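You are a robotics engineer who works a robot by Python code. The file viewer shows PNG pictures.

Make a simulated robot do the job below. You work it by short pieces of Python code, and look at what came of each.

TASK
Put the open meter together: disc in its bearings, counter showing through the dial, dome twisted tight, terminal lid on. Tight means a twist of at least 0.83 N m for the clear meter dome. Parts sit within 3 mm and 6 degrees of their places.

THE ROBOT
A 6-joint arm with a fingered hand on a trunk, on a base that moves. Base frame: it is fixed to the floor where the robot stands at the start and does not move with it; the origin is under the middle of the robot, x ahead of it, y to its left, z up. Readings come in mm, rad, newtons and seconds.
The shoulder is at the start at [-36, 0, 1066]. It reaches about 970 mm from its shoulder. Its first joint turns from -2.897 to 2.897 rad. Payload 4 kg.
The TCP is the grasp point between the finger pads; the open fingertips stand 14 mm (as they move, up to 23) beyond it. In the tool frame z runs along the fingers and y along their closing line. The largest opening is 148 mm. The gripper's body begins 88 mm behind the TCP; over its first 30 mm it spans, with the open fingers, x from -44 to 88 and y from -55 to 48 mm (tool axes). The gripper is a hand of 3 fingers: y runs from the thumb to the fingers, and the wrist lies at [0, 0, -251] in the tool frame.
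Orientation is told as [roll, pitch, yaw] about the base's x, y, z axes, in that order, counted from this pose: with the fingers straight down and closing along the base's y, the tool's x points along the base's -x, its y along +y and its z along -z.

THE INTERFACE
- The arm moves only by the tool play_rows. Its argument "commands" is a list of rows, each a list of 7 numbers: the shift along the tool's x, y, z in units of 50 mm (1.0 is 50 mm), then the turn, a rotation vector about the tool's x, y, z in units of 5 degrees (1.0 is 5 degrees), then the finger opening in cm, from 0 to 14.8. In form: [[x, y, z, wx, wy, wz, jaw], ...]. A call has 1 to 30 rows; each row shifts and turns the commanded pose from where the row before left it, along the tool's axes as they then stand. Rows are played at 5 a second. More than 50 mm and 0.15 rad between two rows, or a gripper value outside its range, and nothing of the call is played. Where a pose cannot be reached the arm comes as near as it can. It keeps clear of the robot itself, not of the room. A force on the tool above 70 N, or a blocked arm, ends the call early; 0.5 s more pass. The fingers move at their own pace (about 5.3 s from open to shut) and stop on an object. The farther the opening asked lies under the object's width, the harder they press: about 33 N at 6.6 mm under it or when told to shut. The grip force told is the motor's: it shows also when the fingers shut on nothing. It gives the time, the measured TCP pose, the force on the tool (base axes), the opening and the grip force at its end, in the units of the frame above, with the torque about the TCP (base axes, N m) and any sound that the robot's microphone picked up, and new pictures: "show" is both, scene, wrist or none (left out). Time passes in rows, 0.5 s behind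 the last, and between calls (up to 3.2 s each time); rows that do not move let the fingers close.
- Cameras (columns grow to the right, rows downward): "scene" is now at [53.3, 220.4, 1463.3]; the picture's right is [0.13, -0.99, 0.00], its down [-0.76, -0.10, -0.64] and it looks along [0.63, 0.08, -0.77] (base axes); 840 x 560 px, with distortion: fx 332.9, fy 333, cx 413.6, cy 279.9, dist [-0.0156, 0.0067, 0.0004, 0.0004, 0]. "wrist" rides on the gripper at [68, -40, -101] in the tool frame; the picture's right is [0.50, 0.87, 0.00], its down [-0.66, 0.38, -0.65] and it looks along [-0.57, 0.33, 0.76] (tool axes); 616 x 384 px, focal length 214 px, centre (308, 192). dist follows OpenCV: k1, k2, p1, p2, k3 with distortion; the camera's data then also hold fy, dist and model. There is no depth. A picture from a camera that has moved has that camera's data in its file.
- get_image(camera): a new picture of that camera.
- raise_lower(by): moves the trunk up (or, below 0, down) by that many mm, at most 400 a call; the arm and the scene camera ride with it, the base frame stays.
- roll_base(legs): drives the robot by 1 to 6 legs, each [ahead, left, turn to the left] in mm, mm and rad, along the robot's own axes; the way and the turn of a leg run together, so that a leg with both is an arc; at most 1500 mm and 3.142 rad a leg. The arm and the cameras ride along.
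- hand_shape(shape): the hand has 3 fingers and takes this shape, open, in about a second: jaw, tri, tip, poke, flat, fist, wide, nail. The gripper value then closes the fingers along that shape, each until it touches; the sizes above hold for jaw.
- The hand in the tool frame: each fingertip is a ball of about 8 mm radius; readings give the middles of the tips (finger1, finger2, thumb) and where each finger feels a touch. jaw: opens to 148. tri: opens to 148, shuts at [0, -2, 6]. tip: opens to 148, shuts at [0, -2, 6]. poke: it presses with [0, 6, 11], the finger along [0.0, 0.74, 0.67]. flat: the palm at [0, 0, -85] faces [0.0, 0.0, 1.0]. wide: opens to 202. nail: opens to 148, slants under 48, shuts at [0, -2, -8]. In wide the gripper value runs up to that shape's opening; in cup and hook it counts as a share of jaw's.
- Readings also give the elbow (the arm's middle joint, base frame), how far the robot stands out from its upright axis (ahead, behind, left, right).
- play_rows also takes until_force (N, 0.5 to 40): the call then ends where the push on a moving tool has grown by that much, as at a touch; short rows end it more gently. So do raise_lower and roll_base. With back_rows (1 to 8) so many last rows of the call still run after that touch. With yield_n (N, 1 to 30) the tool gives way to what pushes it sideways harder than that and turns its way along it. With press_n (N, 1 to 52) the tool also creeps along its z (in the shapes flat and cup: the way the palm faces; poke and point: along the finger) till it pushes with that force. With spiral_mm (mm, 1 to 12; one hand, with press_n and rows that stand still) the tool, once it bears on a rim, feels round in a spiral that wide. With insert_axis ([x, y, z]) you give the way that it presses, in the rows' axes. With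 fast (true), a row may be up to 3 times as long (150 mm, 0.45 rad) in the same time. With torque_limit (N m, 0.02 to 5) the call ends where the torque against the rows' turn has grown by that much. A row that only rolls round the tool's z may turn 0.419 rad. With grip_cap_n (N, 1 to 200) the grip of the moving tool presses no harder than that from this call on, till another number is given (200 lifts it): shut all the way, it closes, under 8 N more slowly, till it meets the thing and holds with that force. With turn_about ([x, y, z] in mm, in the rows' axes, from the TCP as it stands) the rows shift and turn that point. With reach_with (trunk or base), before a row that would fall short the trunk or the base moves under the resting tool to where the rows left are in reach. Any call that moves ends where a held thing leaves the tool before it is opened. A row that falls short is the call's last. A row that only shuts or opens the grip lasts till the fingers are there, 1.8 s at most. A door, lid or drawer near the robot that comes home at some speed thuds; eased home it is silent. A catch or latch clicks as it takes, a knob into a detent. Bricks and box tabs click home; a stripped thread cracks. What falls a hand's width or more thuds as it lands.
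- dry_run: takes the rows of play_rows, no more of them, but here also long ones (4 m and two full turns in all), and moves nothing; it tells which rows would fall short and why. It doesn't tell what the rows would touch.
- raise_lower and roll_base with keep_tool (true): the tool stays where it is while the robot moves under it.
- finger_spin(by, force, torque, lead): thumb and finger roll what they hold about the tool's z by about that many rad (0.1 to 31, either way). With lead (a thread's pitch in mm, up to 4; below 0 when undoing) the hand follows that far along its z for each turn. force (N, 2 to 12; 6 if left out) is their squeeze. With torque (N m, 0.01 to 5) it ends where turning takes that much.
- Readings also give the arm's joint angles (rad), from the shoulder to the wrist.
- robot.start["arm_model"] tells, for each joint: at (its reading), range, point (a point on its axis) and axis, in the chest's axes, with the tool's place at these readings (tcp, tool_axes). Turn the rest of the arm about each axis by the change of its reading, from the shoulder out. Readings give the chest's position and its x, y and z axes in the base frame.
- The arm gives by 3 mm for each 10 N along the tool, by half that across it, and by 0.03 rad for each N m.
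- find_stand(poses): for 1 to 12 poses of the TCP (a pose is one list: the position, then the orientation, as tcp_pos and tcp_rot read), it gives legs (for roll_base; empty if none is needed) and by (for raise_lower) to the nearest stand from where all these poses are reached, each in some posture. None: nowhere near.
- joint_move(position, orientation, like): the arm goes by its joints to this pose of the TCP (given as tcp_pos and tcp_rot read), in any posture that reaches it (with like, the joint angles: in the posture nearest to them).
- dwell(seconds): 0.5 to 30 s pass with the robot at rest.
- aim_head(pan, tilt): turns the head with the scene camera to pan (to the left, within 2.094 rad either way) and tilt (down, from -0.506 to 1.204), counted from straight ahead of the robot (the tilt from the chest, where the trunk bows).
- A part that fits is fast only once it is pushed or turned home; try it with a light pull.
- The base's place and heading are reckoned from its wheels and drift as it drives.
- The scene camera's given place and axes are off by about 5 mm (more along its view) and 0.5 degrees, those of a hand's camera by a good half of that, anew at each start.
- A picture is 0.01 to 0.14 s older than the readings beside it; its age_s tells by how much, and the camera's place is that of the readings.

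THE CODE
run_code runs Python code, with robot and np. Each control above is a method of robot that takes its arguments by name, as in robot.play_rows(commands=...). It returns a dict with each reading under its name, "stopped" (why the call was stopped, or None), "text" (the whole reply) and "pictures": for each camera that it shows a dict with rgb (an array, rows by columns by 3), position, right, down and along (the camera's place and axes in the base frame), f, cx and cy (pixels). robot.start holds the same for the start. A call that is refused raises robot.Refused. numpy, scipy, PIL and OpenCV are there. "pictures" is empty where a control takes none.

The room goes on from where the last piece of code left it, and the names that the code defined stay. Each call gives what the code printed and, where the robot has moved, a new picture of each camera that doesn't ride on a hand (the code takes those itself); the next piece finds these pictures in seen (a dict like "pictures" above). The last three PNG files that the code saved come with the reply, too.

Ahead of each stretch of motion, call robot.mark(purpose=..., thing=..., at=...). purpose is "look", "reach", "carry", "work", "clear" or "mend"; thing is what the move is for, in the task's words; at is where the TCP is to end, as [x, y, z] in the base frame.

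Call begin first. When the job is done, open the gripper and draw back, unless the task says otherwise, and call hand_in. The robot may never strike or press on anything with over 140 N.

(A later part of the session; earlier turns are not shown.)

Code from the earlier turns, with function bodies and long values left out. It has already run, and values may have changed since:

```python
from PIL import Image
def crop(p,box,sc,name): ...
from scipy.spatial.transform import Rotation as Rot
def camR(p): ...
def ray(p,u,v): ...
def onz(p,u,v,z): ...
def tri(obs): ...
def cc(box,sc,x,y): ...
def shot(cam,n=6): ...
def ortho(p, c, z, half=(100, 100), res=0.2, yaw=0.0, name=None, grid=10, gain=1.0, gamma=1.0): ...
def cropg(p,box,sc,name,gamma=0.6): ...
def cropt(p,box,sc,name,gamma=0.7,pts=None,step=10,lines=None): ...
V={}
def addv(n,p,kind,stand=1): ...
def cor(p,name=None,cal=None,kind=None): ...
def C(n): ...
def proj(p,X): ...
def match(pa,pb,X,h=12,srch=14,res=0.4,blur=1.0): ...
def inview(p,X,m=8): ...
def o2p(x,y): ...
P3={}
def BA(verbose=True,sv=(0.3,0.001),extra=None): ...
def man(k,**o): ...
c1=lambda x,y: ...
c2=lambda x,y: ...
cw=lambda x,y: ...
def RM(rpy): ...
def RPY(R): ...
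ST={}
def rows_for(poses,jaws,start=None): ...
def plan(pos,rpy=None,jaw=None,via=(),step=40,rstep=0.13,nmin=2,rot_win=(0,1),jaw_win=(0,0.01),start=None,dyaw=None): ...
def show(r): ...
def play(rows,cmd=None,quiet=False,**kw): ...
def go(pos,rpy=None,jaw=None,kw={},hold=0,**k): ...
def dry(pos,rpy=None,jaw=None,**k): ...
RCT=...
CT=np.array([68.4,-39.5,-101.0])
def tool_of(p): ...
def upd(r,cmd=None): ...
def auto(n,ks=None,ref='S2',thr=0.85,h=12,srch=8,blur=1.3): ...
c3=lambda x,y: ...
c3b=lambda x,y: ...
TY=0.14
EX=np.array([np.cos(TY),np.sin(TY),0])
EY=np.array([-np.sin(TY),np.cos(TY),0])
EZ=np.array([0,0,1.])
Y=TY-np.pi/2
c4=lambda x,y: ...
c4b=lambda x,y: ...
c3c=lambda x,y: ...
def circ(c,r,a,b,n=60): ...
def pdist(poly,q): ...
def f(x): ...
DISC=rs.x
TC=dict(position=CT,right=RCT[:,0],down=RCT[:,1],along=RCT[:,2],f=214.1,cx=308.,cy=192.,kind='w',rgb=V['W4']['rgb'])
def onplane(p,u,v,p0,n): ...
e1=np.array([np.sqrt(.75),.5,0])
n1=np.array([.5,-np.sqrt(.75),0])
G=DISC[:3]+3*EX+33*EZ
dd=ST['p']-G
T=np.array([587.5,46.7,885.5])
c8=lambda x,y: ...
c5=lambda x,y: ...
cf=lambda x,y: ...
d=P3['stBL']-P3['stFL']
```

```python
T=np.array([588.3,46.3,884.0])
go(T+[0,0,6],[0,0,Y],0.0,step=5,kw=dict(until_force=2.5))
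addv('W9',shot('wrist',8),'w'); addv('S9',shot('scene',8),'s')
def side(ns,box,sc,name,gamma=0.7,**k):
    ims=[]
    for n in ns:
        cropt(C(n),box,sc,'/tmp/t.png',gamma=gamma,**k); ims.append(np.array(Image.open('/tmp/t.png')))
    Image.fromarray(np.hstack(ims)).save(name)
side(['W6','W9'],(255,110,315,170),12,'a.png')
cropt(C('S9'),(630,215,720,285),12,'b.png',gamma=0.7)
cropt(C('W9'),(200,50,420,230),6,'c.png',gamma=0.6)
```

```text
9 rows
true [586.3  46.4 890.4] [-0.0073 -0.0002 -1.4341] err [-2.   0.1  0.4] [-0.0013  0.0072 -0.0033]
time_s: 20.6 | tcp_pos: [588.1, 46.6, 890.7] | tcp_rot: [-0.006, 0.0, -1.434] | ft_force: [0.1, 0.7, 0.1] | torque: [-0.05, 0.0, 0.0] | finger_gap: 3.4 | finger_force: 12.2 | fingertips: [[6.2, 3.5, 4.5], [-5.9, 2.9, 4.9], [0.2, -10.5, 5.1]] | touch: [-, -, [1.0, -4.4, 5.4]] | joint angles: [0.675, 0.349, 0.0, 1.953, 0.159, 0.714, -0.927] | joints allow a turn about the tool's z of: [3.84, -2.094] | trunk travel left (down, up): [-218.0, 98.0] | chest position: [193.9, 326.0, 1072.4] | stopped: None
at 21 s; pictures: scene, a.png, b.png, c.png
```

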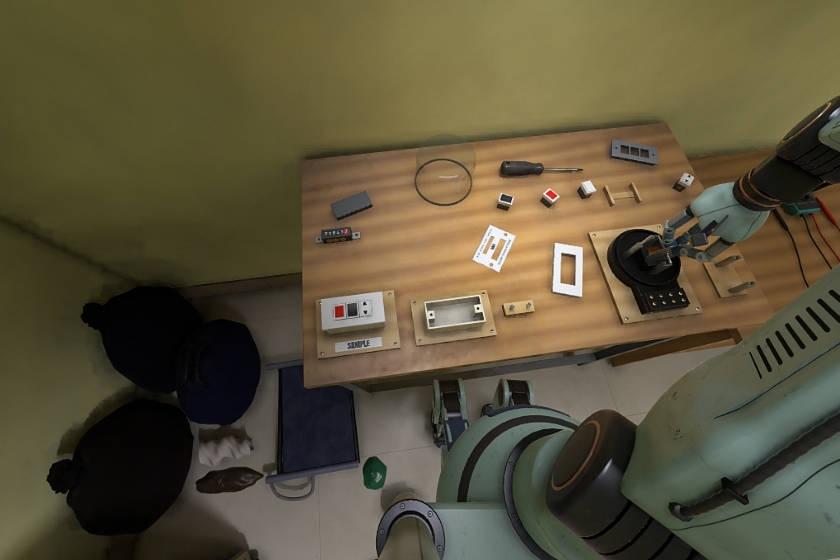

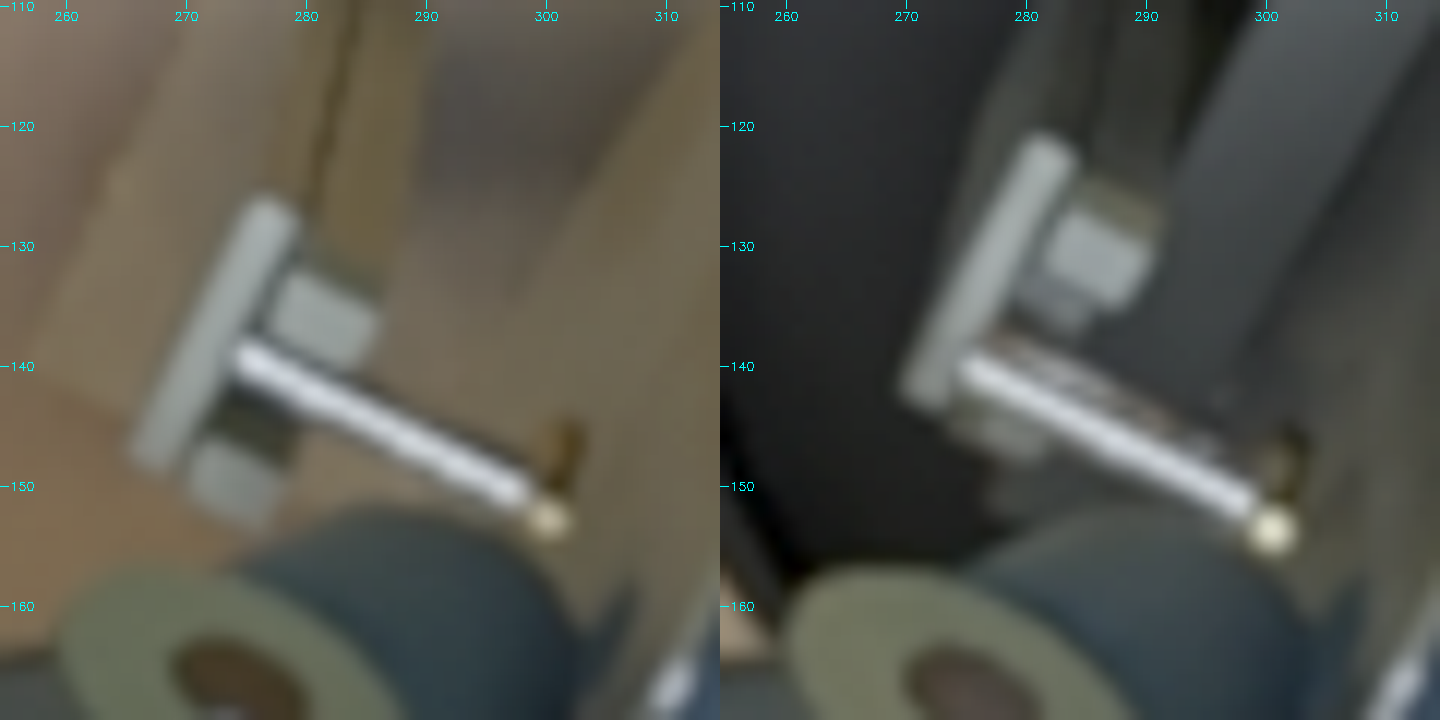

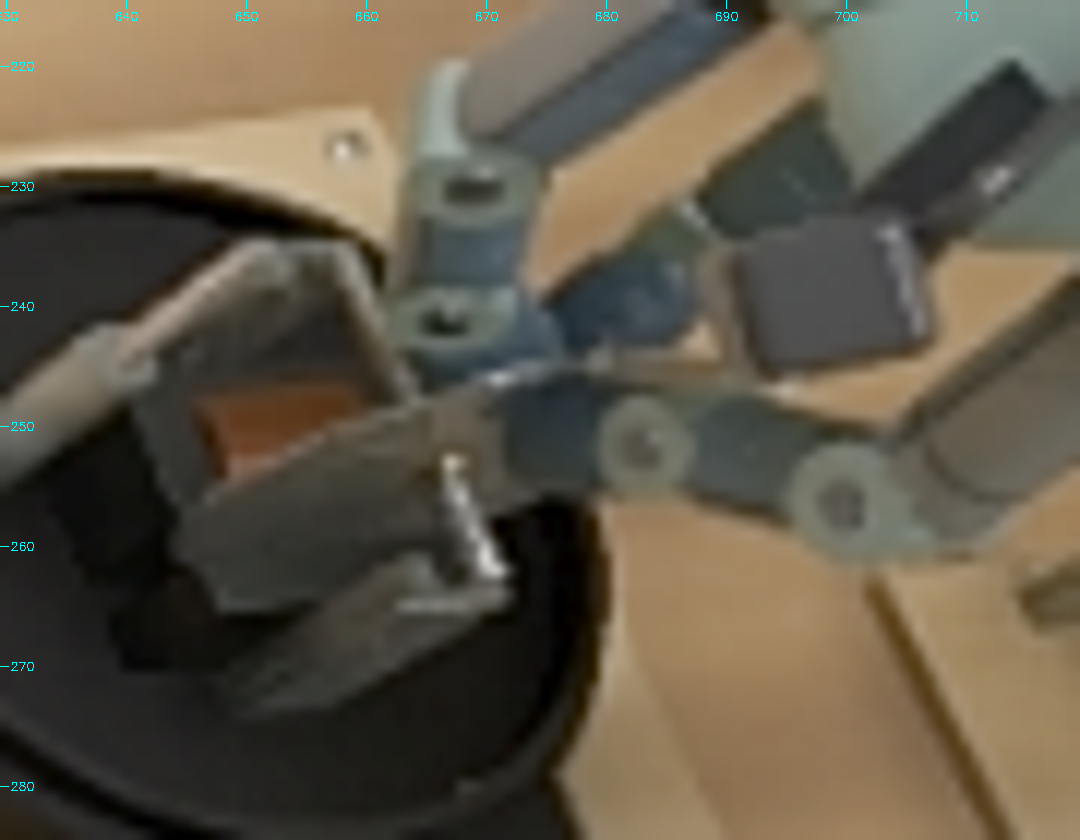

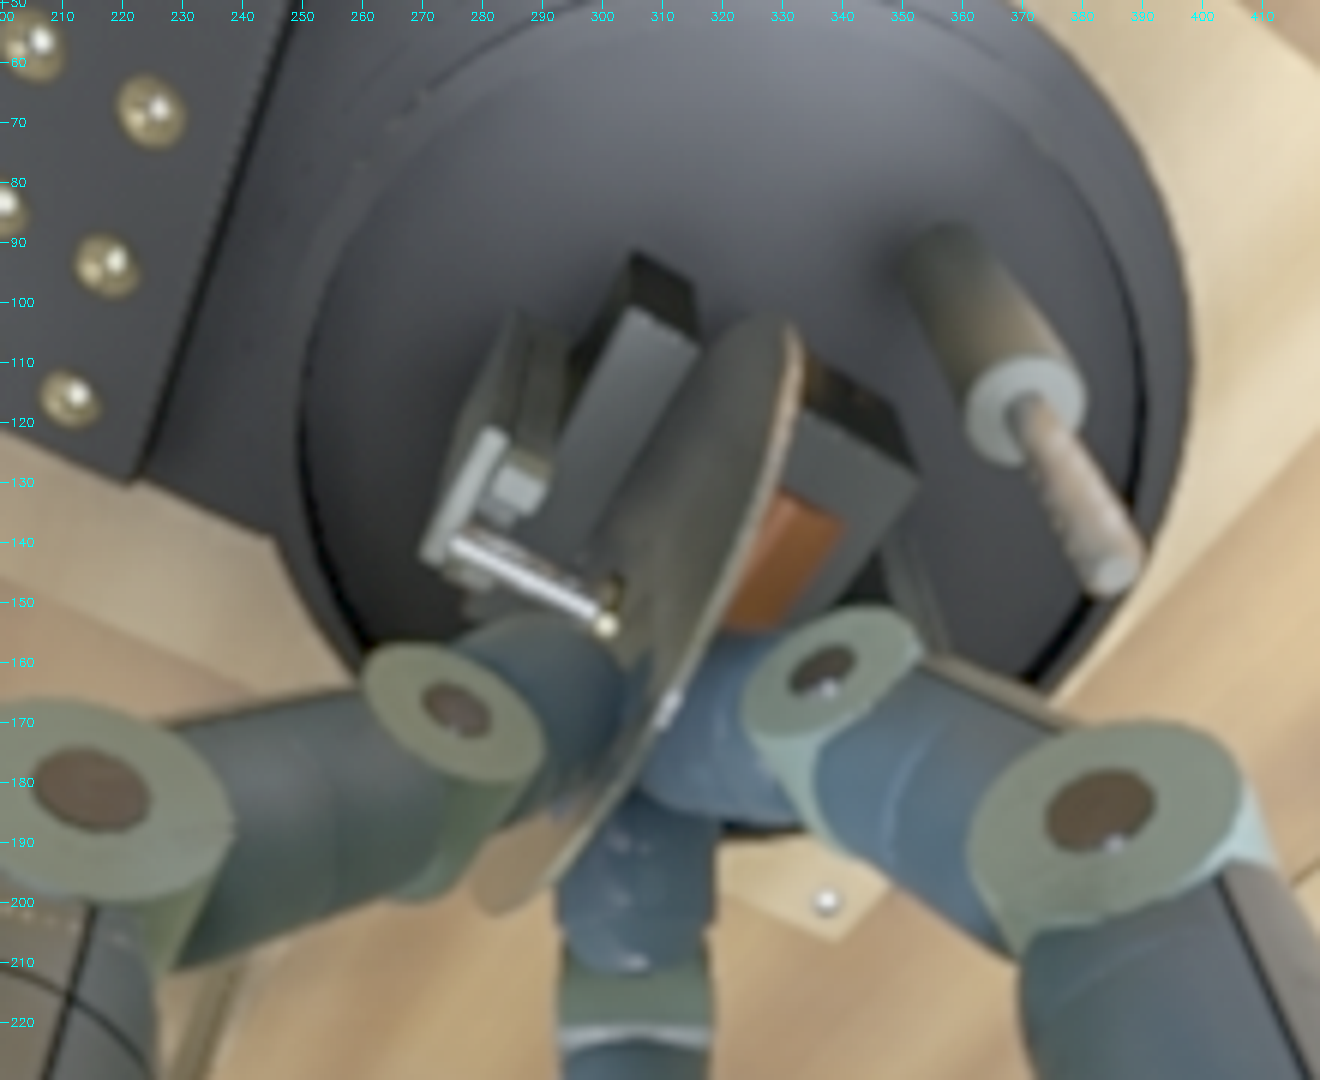

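```python
def mv(d,n=1,jaw=None,hold=0,**kw):
    d=np.array(d,float); j=ST['jaw'] if jaw is None else jaw
    row=[*map(float,ST['R'].T@d/50/n),0,0,0,j]
    return play([row]*n+[[0,0,0,0,0,0,j]]*hold,(ST['p']+d,ST['R']),**kw)
def camat(p,R):
    Rc=R@RCT; return cor(dict(TC,position=p+R@CT,right=Rc[:,0],down=Rc[:,1],along=Rc[:,2]))
print(proj(C('W9'),P3['mPl']),proj(camat(T,ST['R']),P3['mPl']),proj(C('W6'),P3['sPl']))
mv([2.0,0,-1.5],2)
addv('W10',shot('wrist',8),'w')
side(['W6','W10'],(255,110,315,170),12,'a.png')
print(proj(C('W10'),P3['mPl']))
```

```text
[[277.38831917 134.43218356]] [[273.93617032 136.87684358]] [[273.08552441 137.09066108]]
true [589.9  46.5 889.2] [-0.004  -0.0014 -1.4331] err [1.6 0.1 0.3] [-0.0007 -0.0034  0.001 ]
time_s: 21.1 | tcp_pos: [588.8, 45.2, 888.2] | tcp_rot: [-0.006, 0.0, -1.434] | ft_force: [0.2, -0.4, -0.4] | torque: [0.01, 0.02, -0.01] | finger_gap: 3.4 | finger_force: 11.8 | fingertips: [[6.2, 3.5, 4.5], [-5.9, 2.9, 4.9], [0.2, -10.5, 5.1]] | touch: [-, -, [-0.1, -4.2, 5.2]] | joint angles: [0.674, 0.353, 0.0, 1.95, 0.157, 0.714, -0.925] | joints allow a turn about the tool's z of: [3.84, -2.094] | trunk travel left (down, up): [-218.0, 98.0] | chest position: [193.9, 325.9, 1072.4] | stopped: None
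[[272.60532261 132.19359099]]
at 21 s; pictures: scene, t.png, a.png
```

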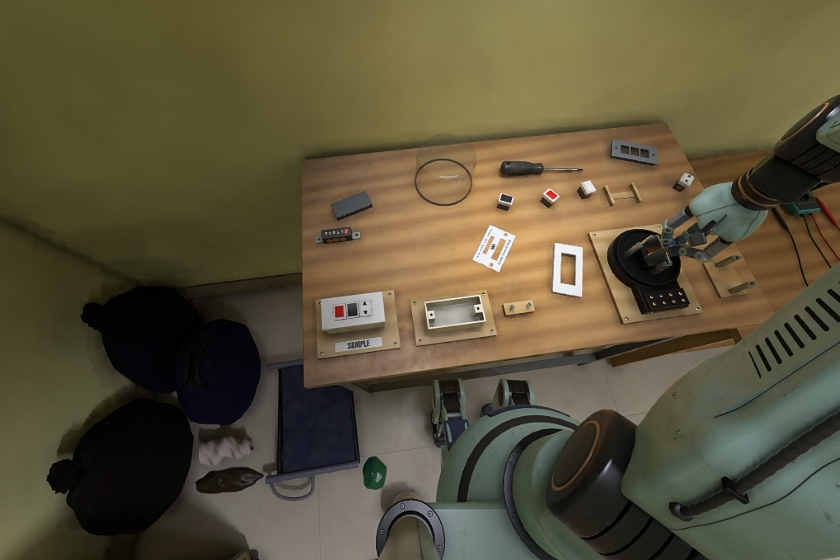

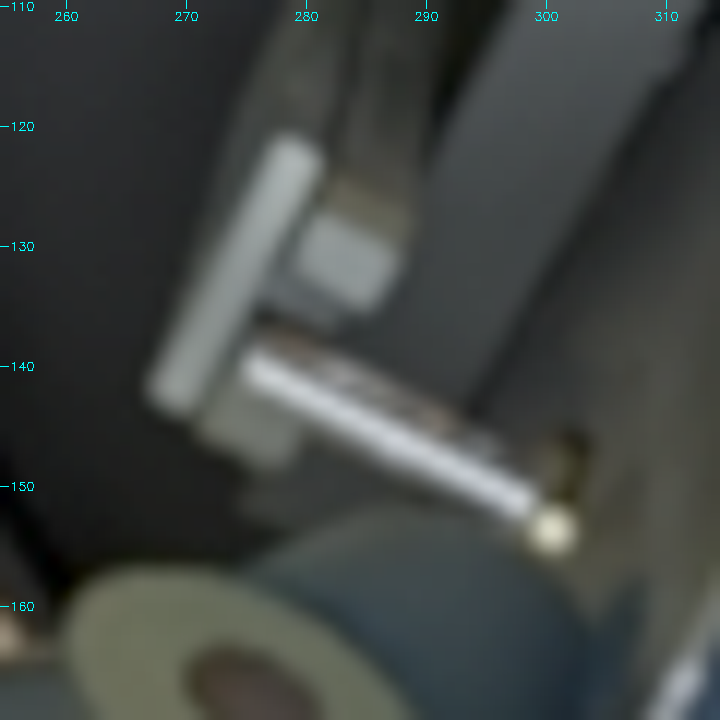

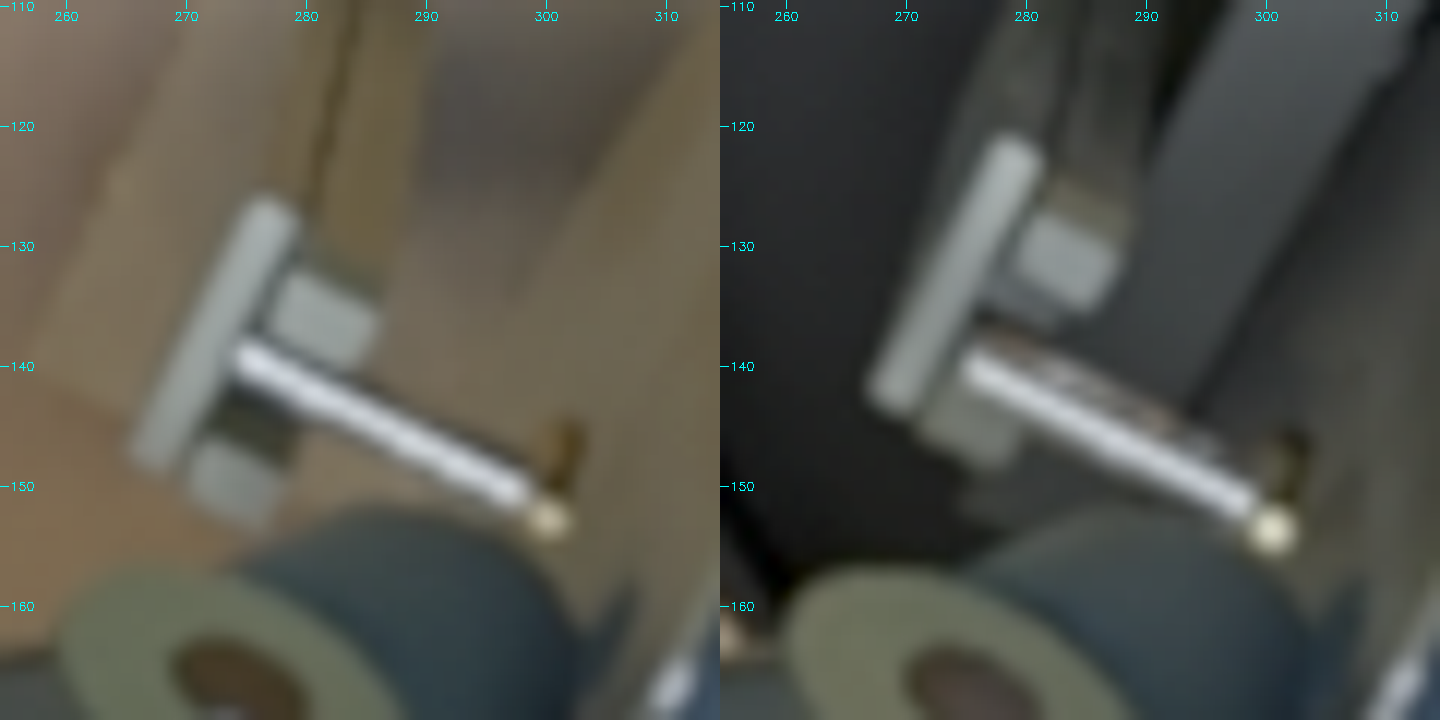

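```python
hist=[ # (meas pose used as start, target)
(([598.0,378.9,1092.4],[-0.001,0,-0.002]),([585,105,948],[0,0,-1.25]),'W3',[587.3,106.4,945.9],[0.0,0.004,-1.244]),
(([588.4,105.8,946.],[-0.0004,0.0051,-1.2441]),(np.array([557.1,-133.4,888])+3*EX,[0,0,Y]),'W4',[556.1,-133.8,890.0],[0.002,-0.002,-1.434]),
(([557.3,-133.5,888.3],[0.0034,-0.0035,-1.4338]),(G,[0,0,Y]),'W5',[556.9,-128.5,856.7],[0.002,-0.004,-1.434]),
(([556.6,-129.,857.9],[0.0017,-0.0042,-1.434]),(G,[0,0,Y]),'W6',[557.7,-128.3,855.8],[-0.006,0.004,-1.434]),
(([557.6,-129.8,856.5],[-0.0062,0.0034,-1.4344]),(G+[0,0,45],[0,0,Y]),'W7',[558.3,-129.8,901.1],[0.004,0.003,-1.423]),
(([558.5,-130.1,901.],[0.004,0.002,-1.4243]),([587.5,46.7,917.5],[0,0,Y]),'W8',[588.4,48.0,918.8],[0.003,0.0,-1.433]),
(([588.4,47.,918.1],[0.0045,-0.001,-1.4329]),([588.3,46.3,890],[0,0,Y]),'W9',[588.1,46.6,890.7],[-0.006,0,-1.434]),
(([586.3,46.4,890.4],[-0.0073,-0.0002,-1.4341]),([588.3,46.4,888.9],[-0.0073,-0.0002,-1.4341]),'W10',[588.8,45.2,888.2],[-0.006,0,-1.434])]
cp,cR=np.array([599,378.9,1092.0]),RM([0,0.0,-0.002])
for (m,t,n,rp,rr) in hist:
    Rm=RM(m[1]); cp=cp+cR@Rm.T@(np.array(t[0])-m[0]); cR=cR@Rm.T@RM(t[1])
    pc,Rc=tool_of(V[n])
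    print(n,cp.round(1),RPY(cR).round(4),'cam',(pc-cp).round(1),(RPY(Rc)-RPY(cR)).round(4),'tcp',(rp-cp).round(1),(rr-RPY(cR)).round(4))
ims=[[ortho(C(n),P3[k],P3[k][2],(16,16),0.09,yaw=TY,grid=5,gamma=0.7) for n in ns] for k,ns in(('sPl',['W4','W5','W6','W7']),('mPl',['W3','W8','W9','W10']))]
Image.fromarray(np.vstack([np.hstack(a) for a in ims])).save('a.png')
addv('S10',shot('scene',8),'s')
side(['S2','S10'],(640,225,690,275),14,'b.png')
```

```text
W3 [586.  105.1 947.3] [ 0.0003  0.0009 -1.25  ] cam [ 2.4  0.6 -1.3] [-0.0007  0.0042  0.0059] tcp [ 1.3  1.3 -1.4] [-0.0003  0.0031  0.006 ]
W4 [ 556.4 -133.7  890.2] [ 0.0015 -0.0039 -1.4367] cam [ 0.9  0.2 -1.9] [0.0019 0.0004 0.0029] tcp [-0.3 -0.1 -0.2] [0.0005 0.0019 0.0027]
W5 [ 556.6 -129.8  858.5] [-0.0019 -0.0004 -1.4337] cam [-0.   0.9 -0.7] [ 0.0036 -0.0037 -0.0003] tcp [ 0.3  1.3 -1.8] [ 0.0039 -0.0036 -0.0003]
W6 [ 557.6 -130.5  857.2] [-0.0036  0.0038 -1.4305] cam [-0.   0.6 -0.7] [-0.0026 -0.0004 -0.0039] tcp [ 0.1  2.2 -1.4] [-0.0024  0.0002 -0.0035]
W7 [ 557.5 -130.3  902.4] [ 0.0026  0.0004 -1.4269] cam [ 1.   0.2 -1.4] [0.0014 0.0016 0.0027] tcp [ 0.8  0.5 -1.3] [0.0014 0.0026 0.0039]
W8 [587.   46.4 918.5] [-0.0014 -0.0016 -1.4334] cam [ 1.4  0.6 -0.4] [0.0059 0.0006 0.0005] tcp [1.4 1.6 0.3] [0.0044 0.0016 0.0004]
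W9 [586.7  45.7 890.4] [-0.0059 -0.0006 -1.4313] cam [-0.4  0.7 -0. ] [-0.0014  0.0004 -0.0028] tcp [1.4 0.9 0.3] [-0.0001  0.0006 -0.0027]
W10 [588.7  45.7 888.9] [-0.0059 -0.0006 -1.4313] cam [1.2 0.8 0.3] [ 0.0019 -0.0008 -0.0018] tcp [ 0.1 -0.5 -0.7] [-0.0001  0.0006 -0.0027]
at 21 s; pictures: a.png, t.png, b.png
```

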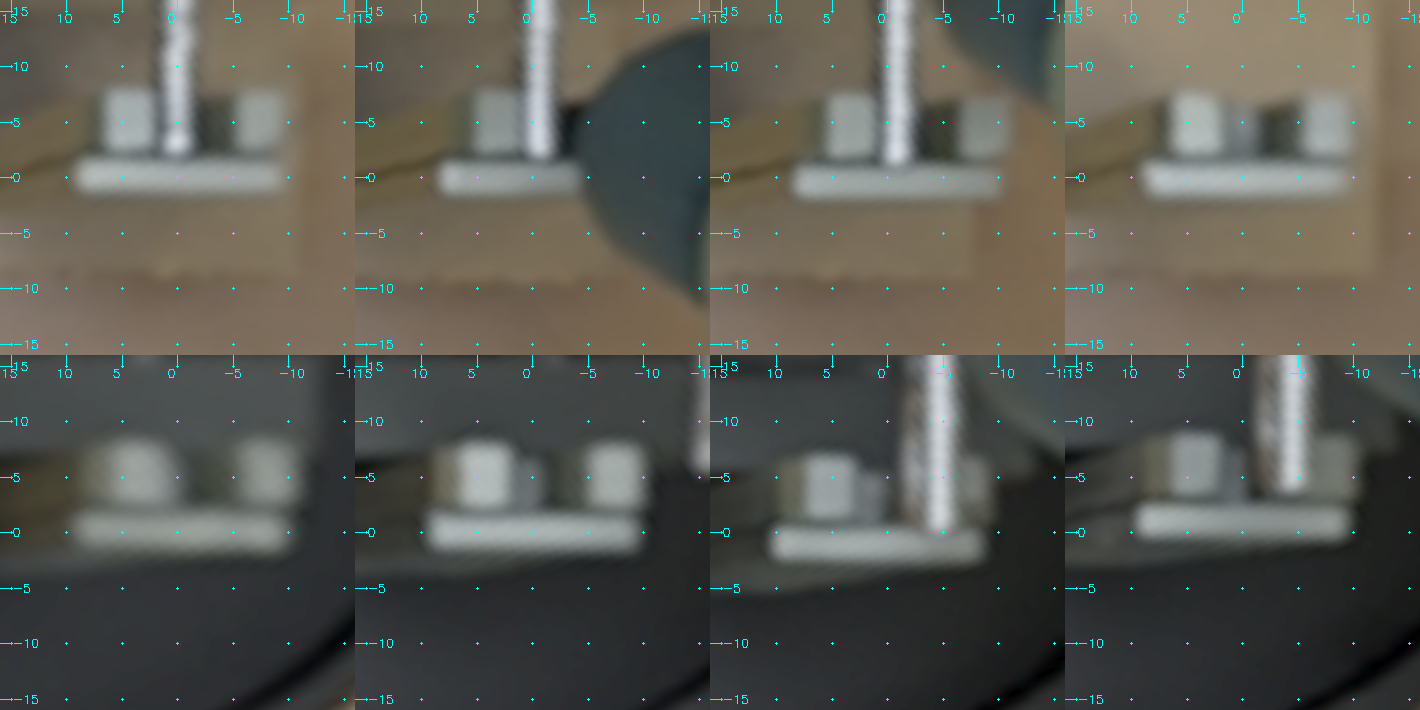

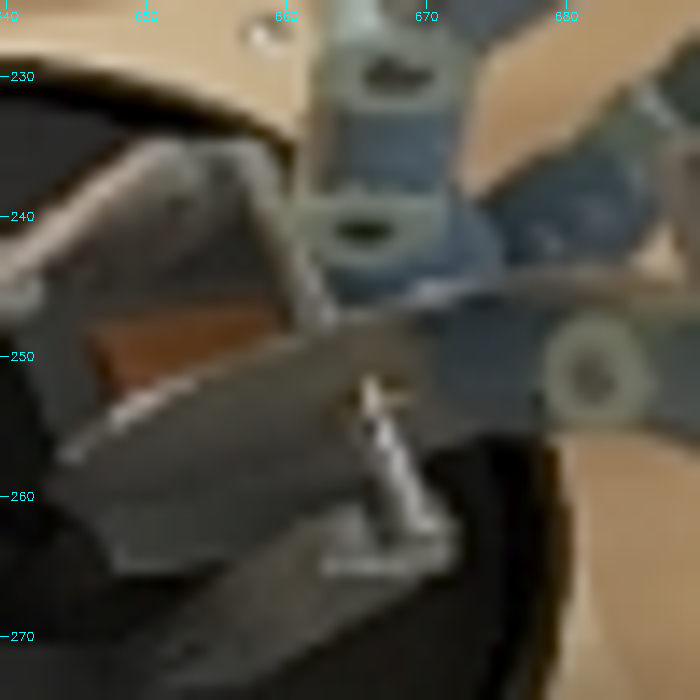

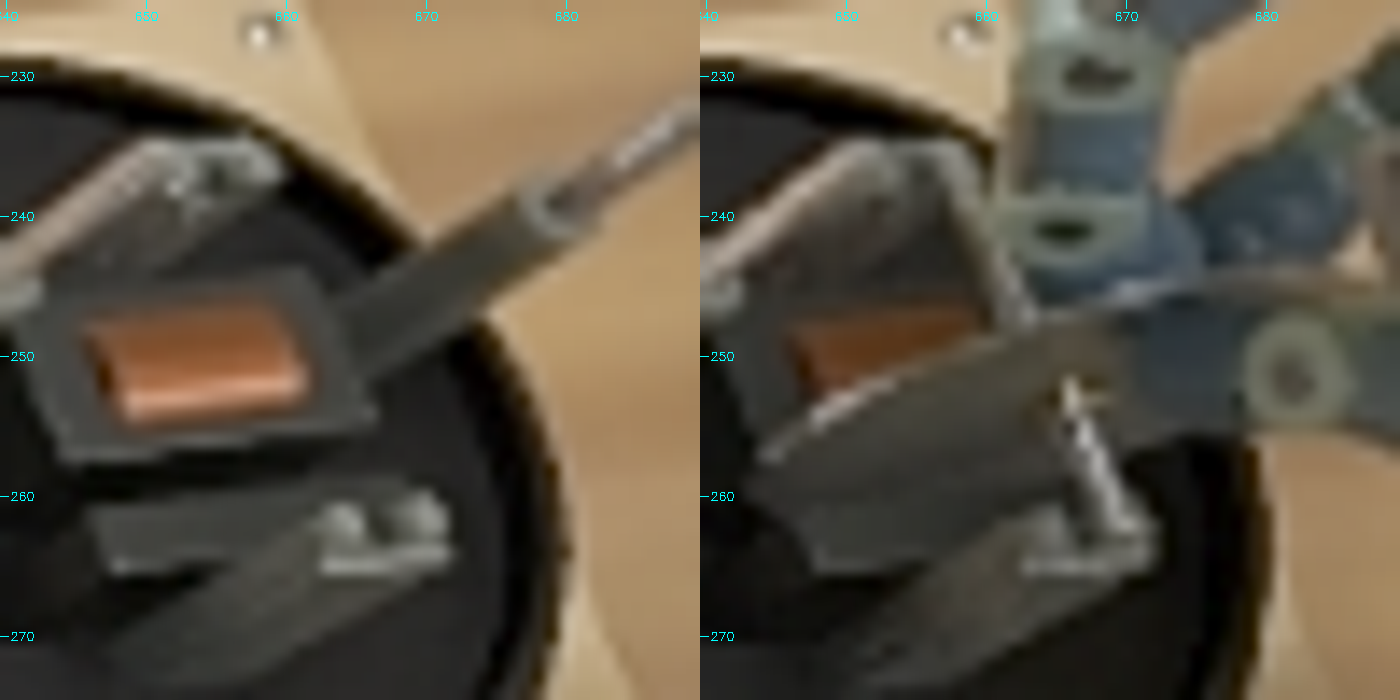

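```python
ST['p']=cp+[0.7,0.65,-0.6]; ST['R']=RM(RPY(cR)+[0.001,0.0005,0])
ERR=[]
def upd(r,rows=None):
    q=robot.get_image(camera='wrist')['pictures']['wrist']; pc,Rc=tool_of(q); ST['r']=r
    pm=(pc+np.array(r['tcp_pos']))/2; Rm=Rot.from_matrix([Rc,RM(r['tcp_rot'])]).mean().as_matrix()
    p,R=ST['p'],ST['R']
    for w_ in rows or []:
        p=p+R@np.array(w_[:3])*50; R=R@Rot.from_rotvec(np.array(w_[3:6])*np.radians(5)).as_matrix()
    print('meas',pm.round(1),RPY(Rm).round(4),'cmd',p.round(1),RPY(R).round(4),'err',(pm-p).round(1))
    if r.get('stopped') or np.linalg.norm(pm-p)>3.5: p,R=pm,Rm; print('resync')
    else: ERR.append(pm-p)
    ST['p'],ST['R'],ST['pm'],ST['Rm']=p,R,pm,Rm
def play(rows,cmd=None,quiet=False,**kw):
    for i in range(0,len(rows),30):
        r=robot.play_rows(commands=rows[i:i+30],**kw)
        if r['stopped']: break
    upd(r,rows); ST['jaw']=rows[-1][6]
    if not quiet: show(r)
    return r
def wshot(n,k=8):
    q=shot('wrist',k); p=(ST['p']+ST['pm'])/2; R=Rot.from_matrix([ST['R'],ST['Rm'],ST['Rm'],ST['Rm']]).mean().as_matrix(); Rc=R@RCT
    q.update(position=p+R@CT,right=Rc[:,0],down=Rc[:,1],along=Rc[:,2]); addv(n,q,'w')
def sshot(n,k=8): addv(n,shot('scene',k),'s')
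def row(d,j=None): return [*map(float,ST['R'].T@np.array(d,float)/50),0,0,0,ST['jaw'] if j is None else j]
def side(ns,box,sc,name,gamma=0.7,**k):
    import io; ims=[]
    for n in ns:
        cropt(C(n),box,sc,'/tmp/t.bmp',gamma=gamma,**k); ims.append(np.array(Image.open('/tmp/t.bmp')))
    Image.fromarray(np.hstack(ims)).save(name)
play([row([-0.14,1,-1])]+[row([0,0,-1.1])]*5,until_force=2.0)
wshot('W11'); sshot('S11')
side(['W6','W11'],(255,110,315,170),12,'a.png')
cropt(C('S11'),(630,215,720,285),12,'b.png',gamma=0.7)
cropt(C('W11'),(200,50,420,230),6,'c.png',gamma=0.6)
```

```text
meas [589.5  47.1 880.9] [-0.0062 -0.0002 -1.4339] cmd [589.3  47.3 881.8] [-0.0049 -0.0001 -1.4313] err [ 0.2 -0.3 -1. ]
time_s: 22.6 | tcp_pos: [589.7, 47.5, 880.6] | tcp_rot: [-0.006, 0.0, -1.434] | ft_force: [0.8, 0.1, -0.4] | torque: [-0.02, -0.03, -0.02] | finger_gap: 3.4 | finger_force: 11.9 | fingertips: [[6.2, 3.5, 4.5], [-5.9, 2.9, 4.9], [0.2, -10.5, 5.1]] | touch: [-, -, [0.0, -3.8, 5.0]] | joint angles: [0.67, 0.368, 0.0, 1.955, 0.161, 0.693, -0.927] | joints allow a turn about the tool's z of: [3.84, -2.094] | trunk travel left (down, up): [-218.0, 98.0] | chest position: [193.9, 326.0, 1072.4] | stopped: None
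at 23 s; pictures: scene, a.png, b.png, c.png
```

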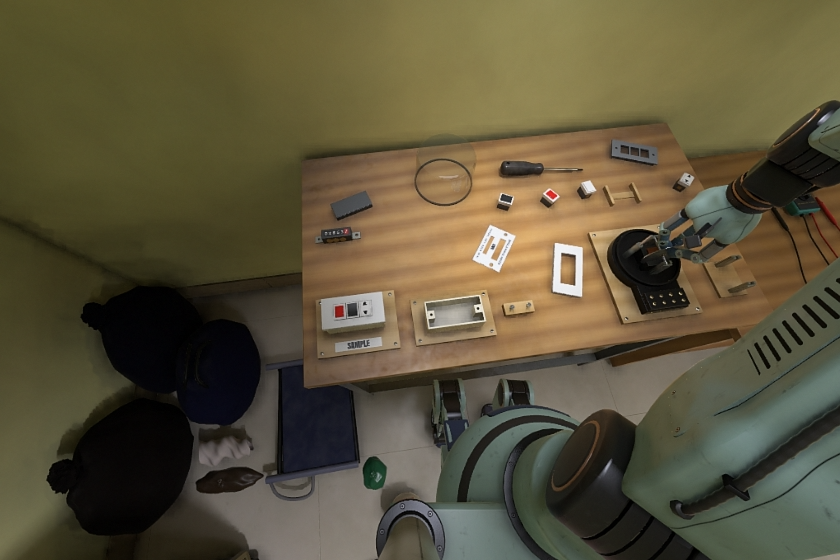

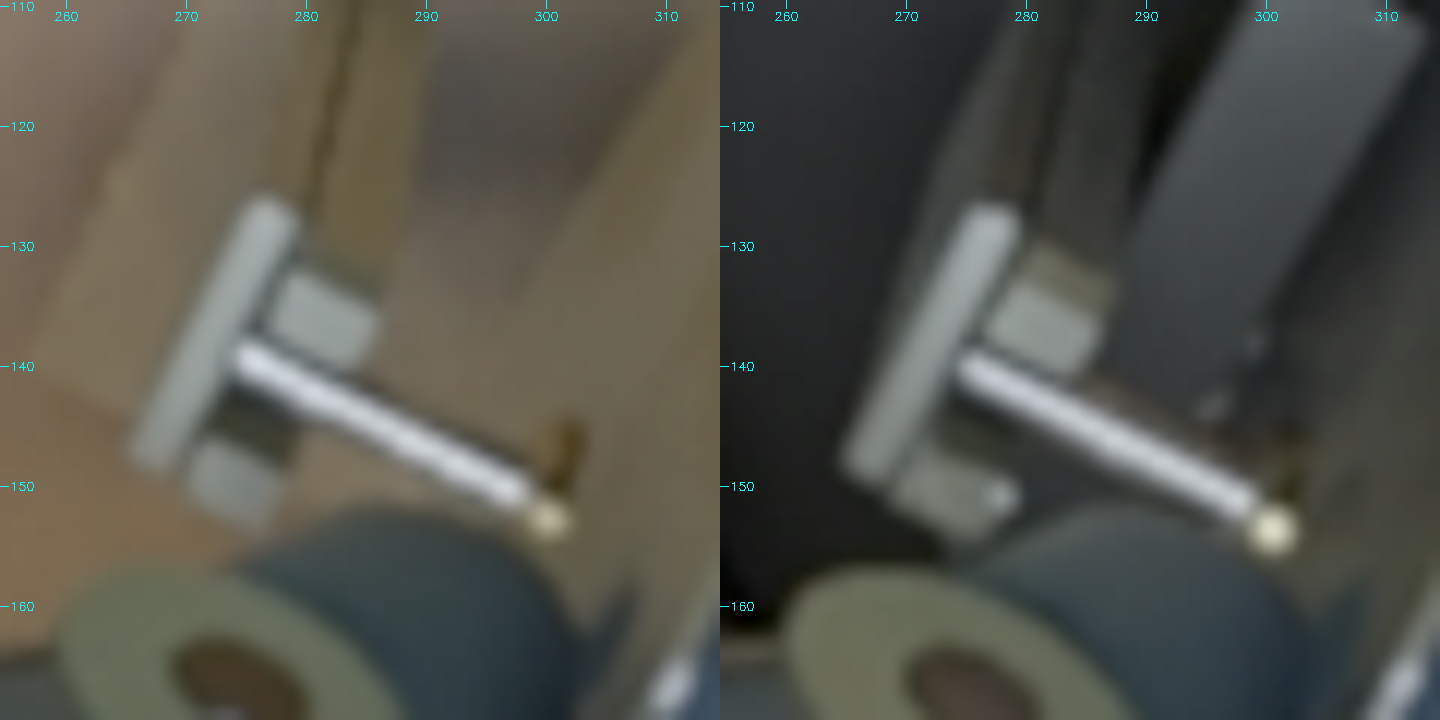

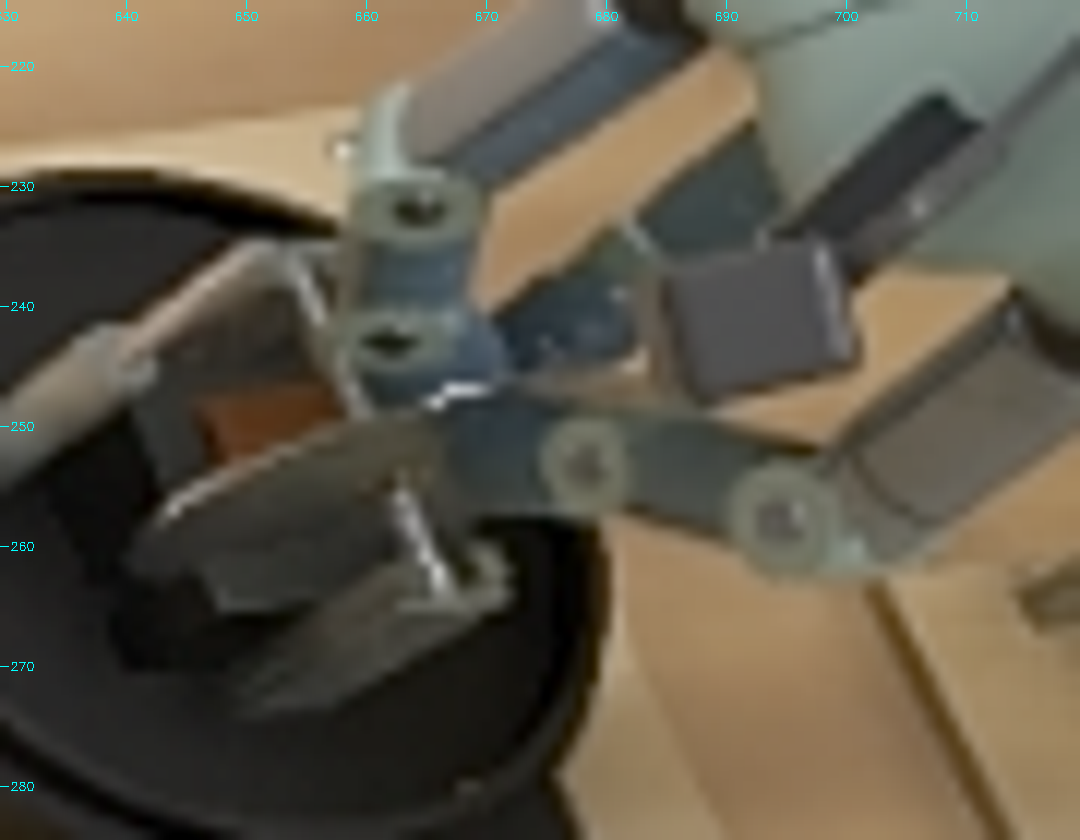

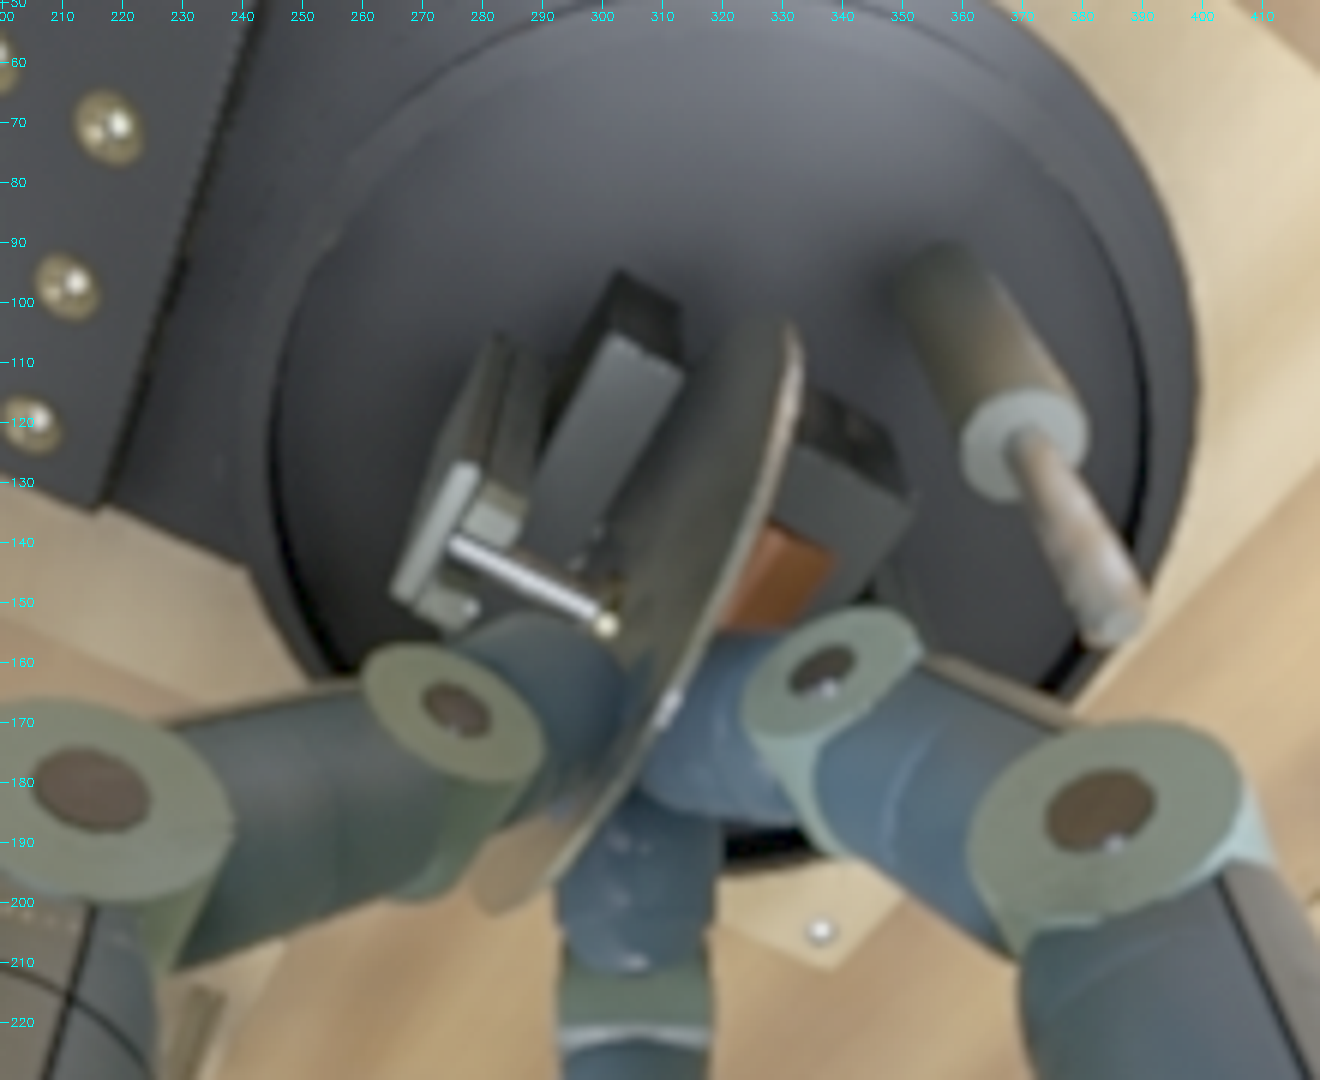

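```python
play([row([0,0,-0.8])]*6,until_force=2.0)
wshot('W12'); sshot('S12')
side(['W11','W12'],(255,110,315,170),12,'a.png')
cropt(C('S12'),(630,215,720,285),12,'b.png',gamma=0.7)
cropt(C('W12'),(200,50,420,230),6,'c.png',gamma=0.6)
```

```text
meas [589.5  47.8 880. ] [-0.0052  0.0005 -1.4343] cmd [589.3  47.3 877. ] [-0.0049 -0.0001 -1.4313] err [0.2 0.5 2.9]
resync
time_s: 24.1 | tcp_pos: [589.3, 47.9, 879.9] | tcp_rot: [-0.006, 0.0, -1.434] | ft_force: [0.0, 0.5, 0.7] | torque: [0.01, 0.02, 0.01] | finger_gap: 3.4 | finger_force: 11.7 | fingertips: [[6.2, 3.5, 4.5], [-5.9, 2.9, 4.9], [0.2, -10.5, 5.1]] | touch: [-, -, [0.0, -3.3, 5.2]] | joint angles: [0.668, 0.368, 0.0, 1.955, 0.161, 0.693, -0.925] | joints allow a turn about the tool's z of: [3.84, -2.094] | trunk travel left (down, up): [-218.0, 98.0] | chest position: [193.9, 326.0, 1072.4] | stopped in row 5: the force on the tool changed by as much as was asked; the commanded pose now lies on the row's line, as far along as the tool got | stopped: stopped in row 5: the force on the tool changed by as much as was asked; the commanded pose now lies on the row's line, as far along as the tool got
at 24 s; pictures: scene, a.png, b.png, c.png
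```

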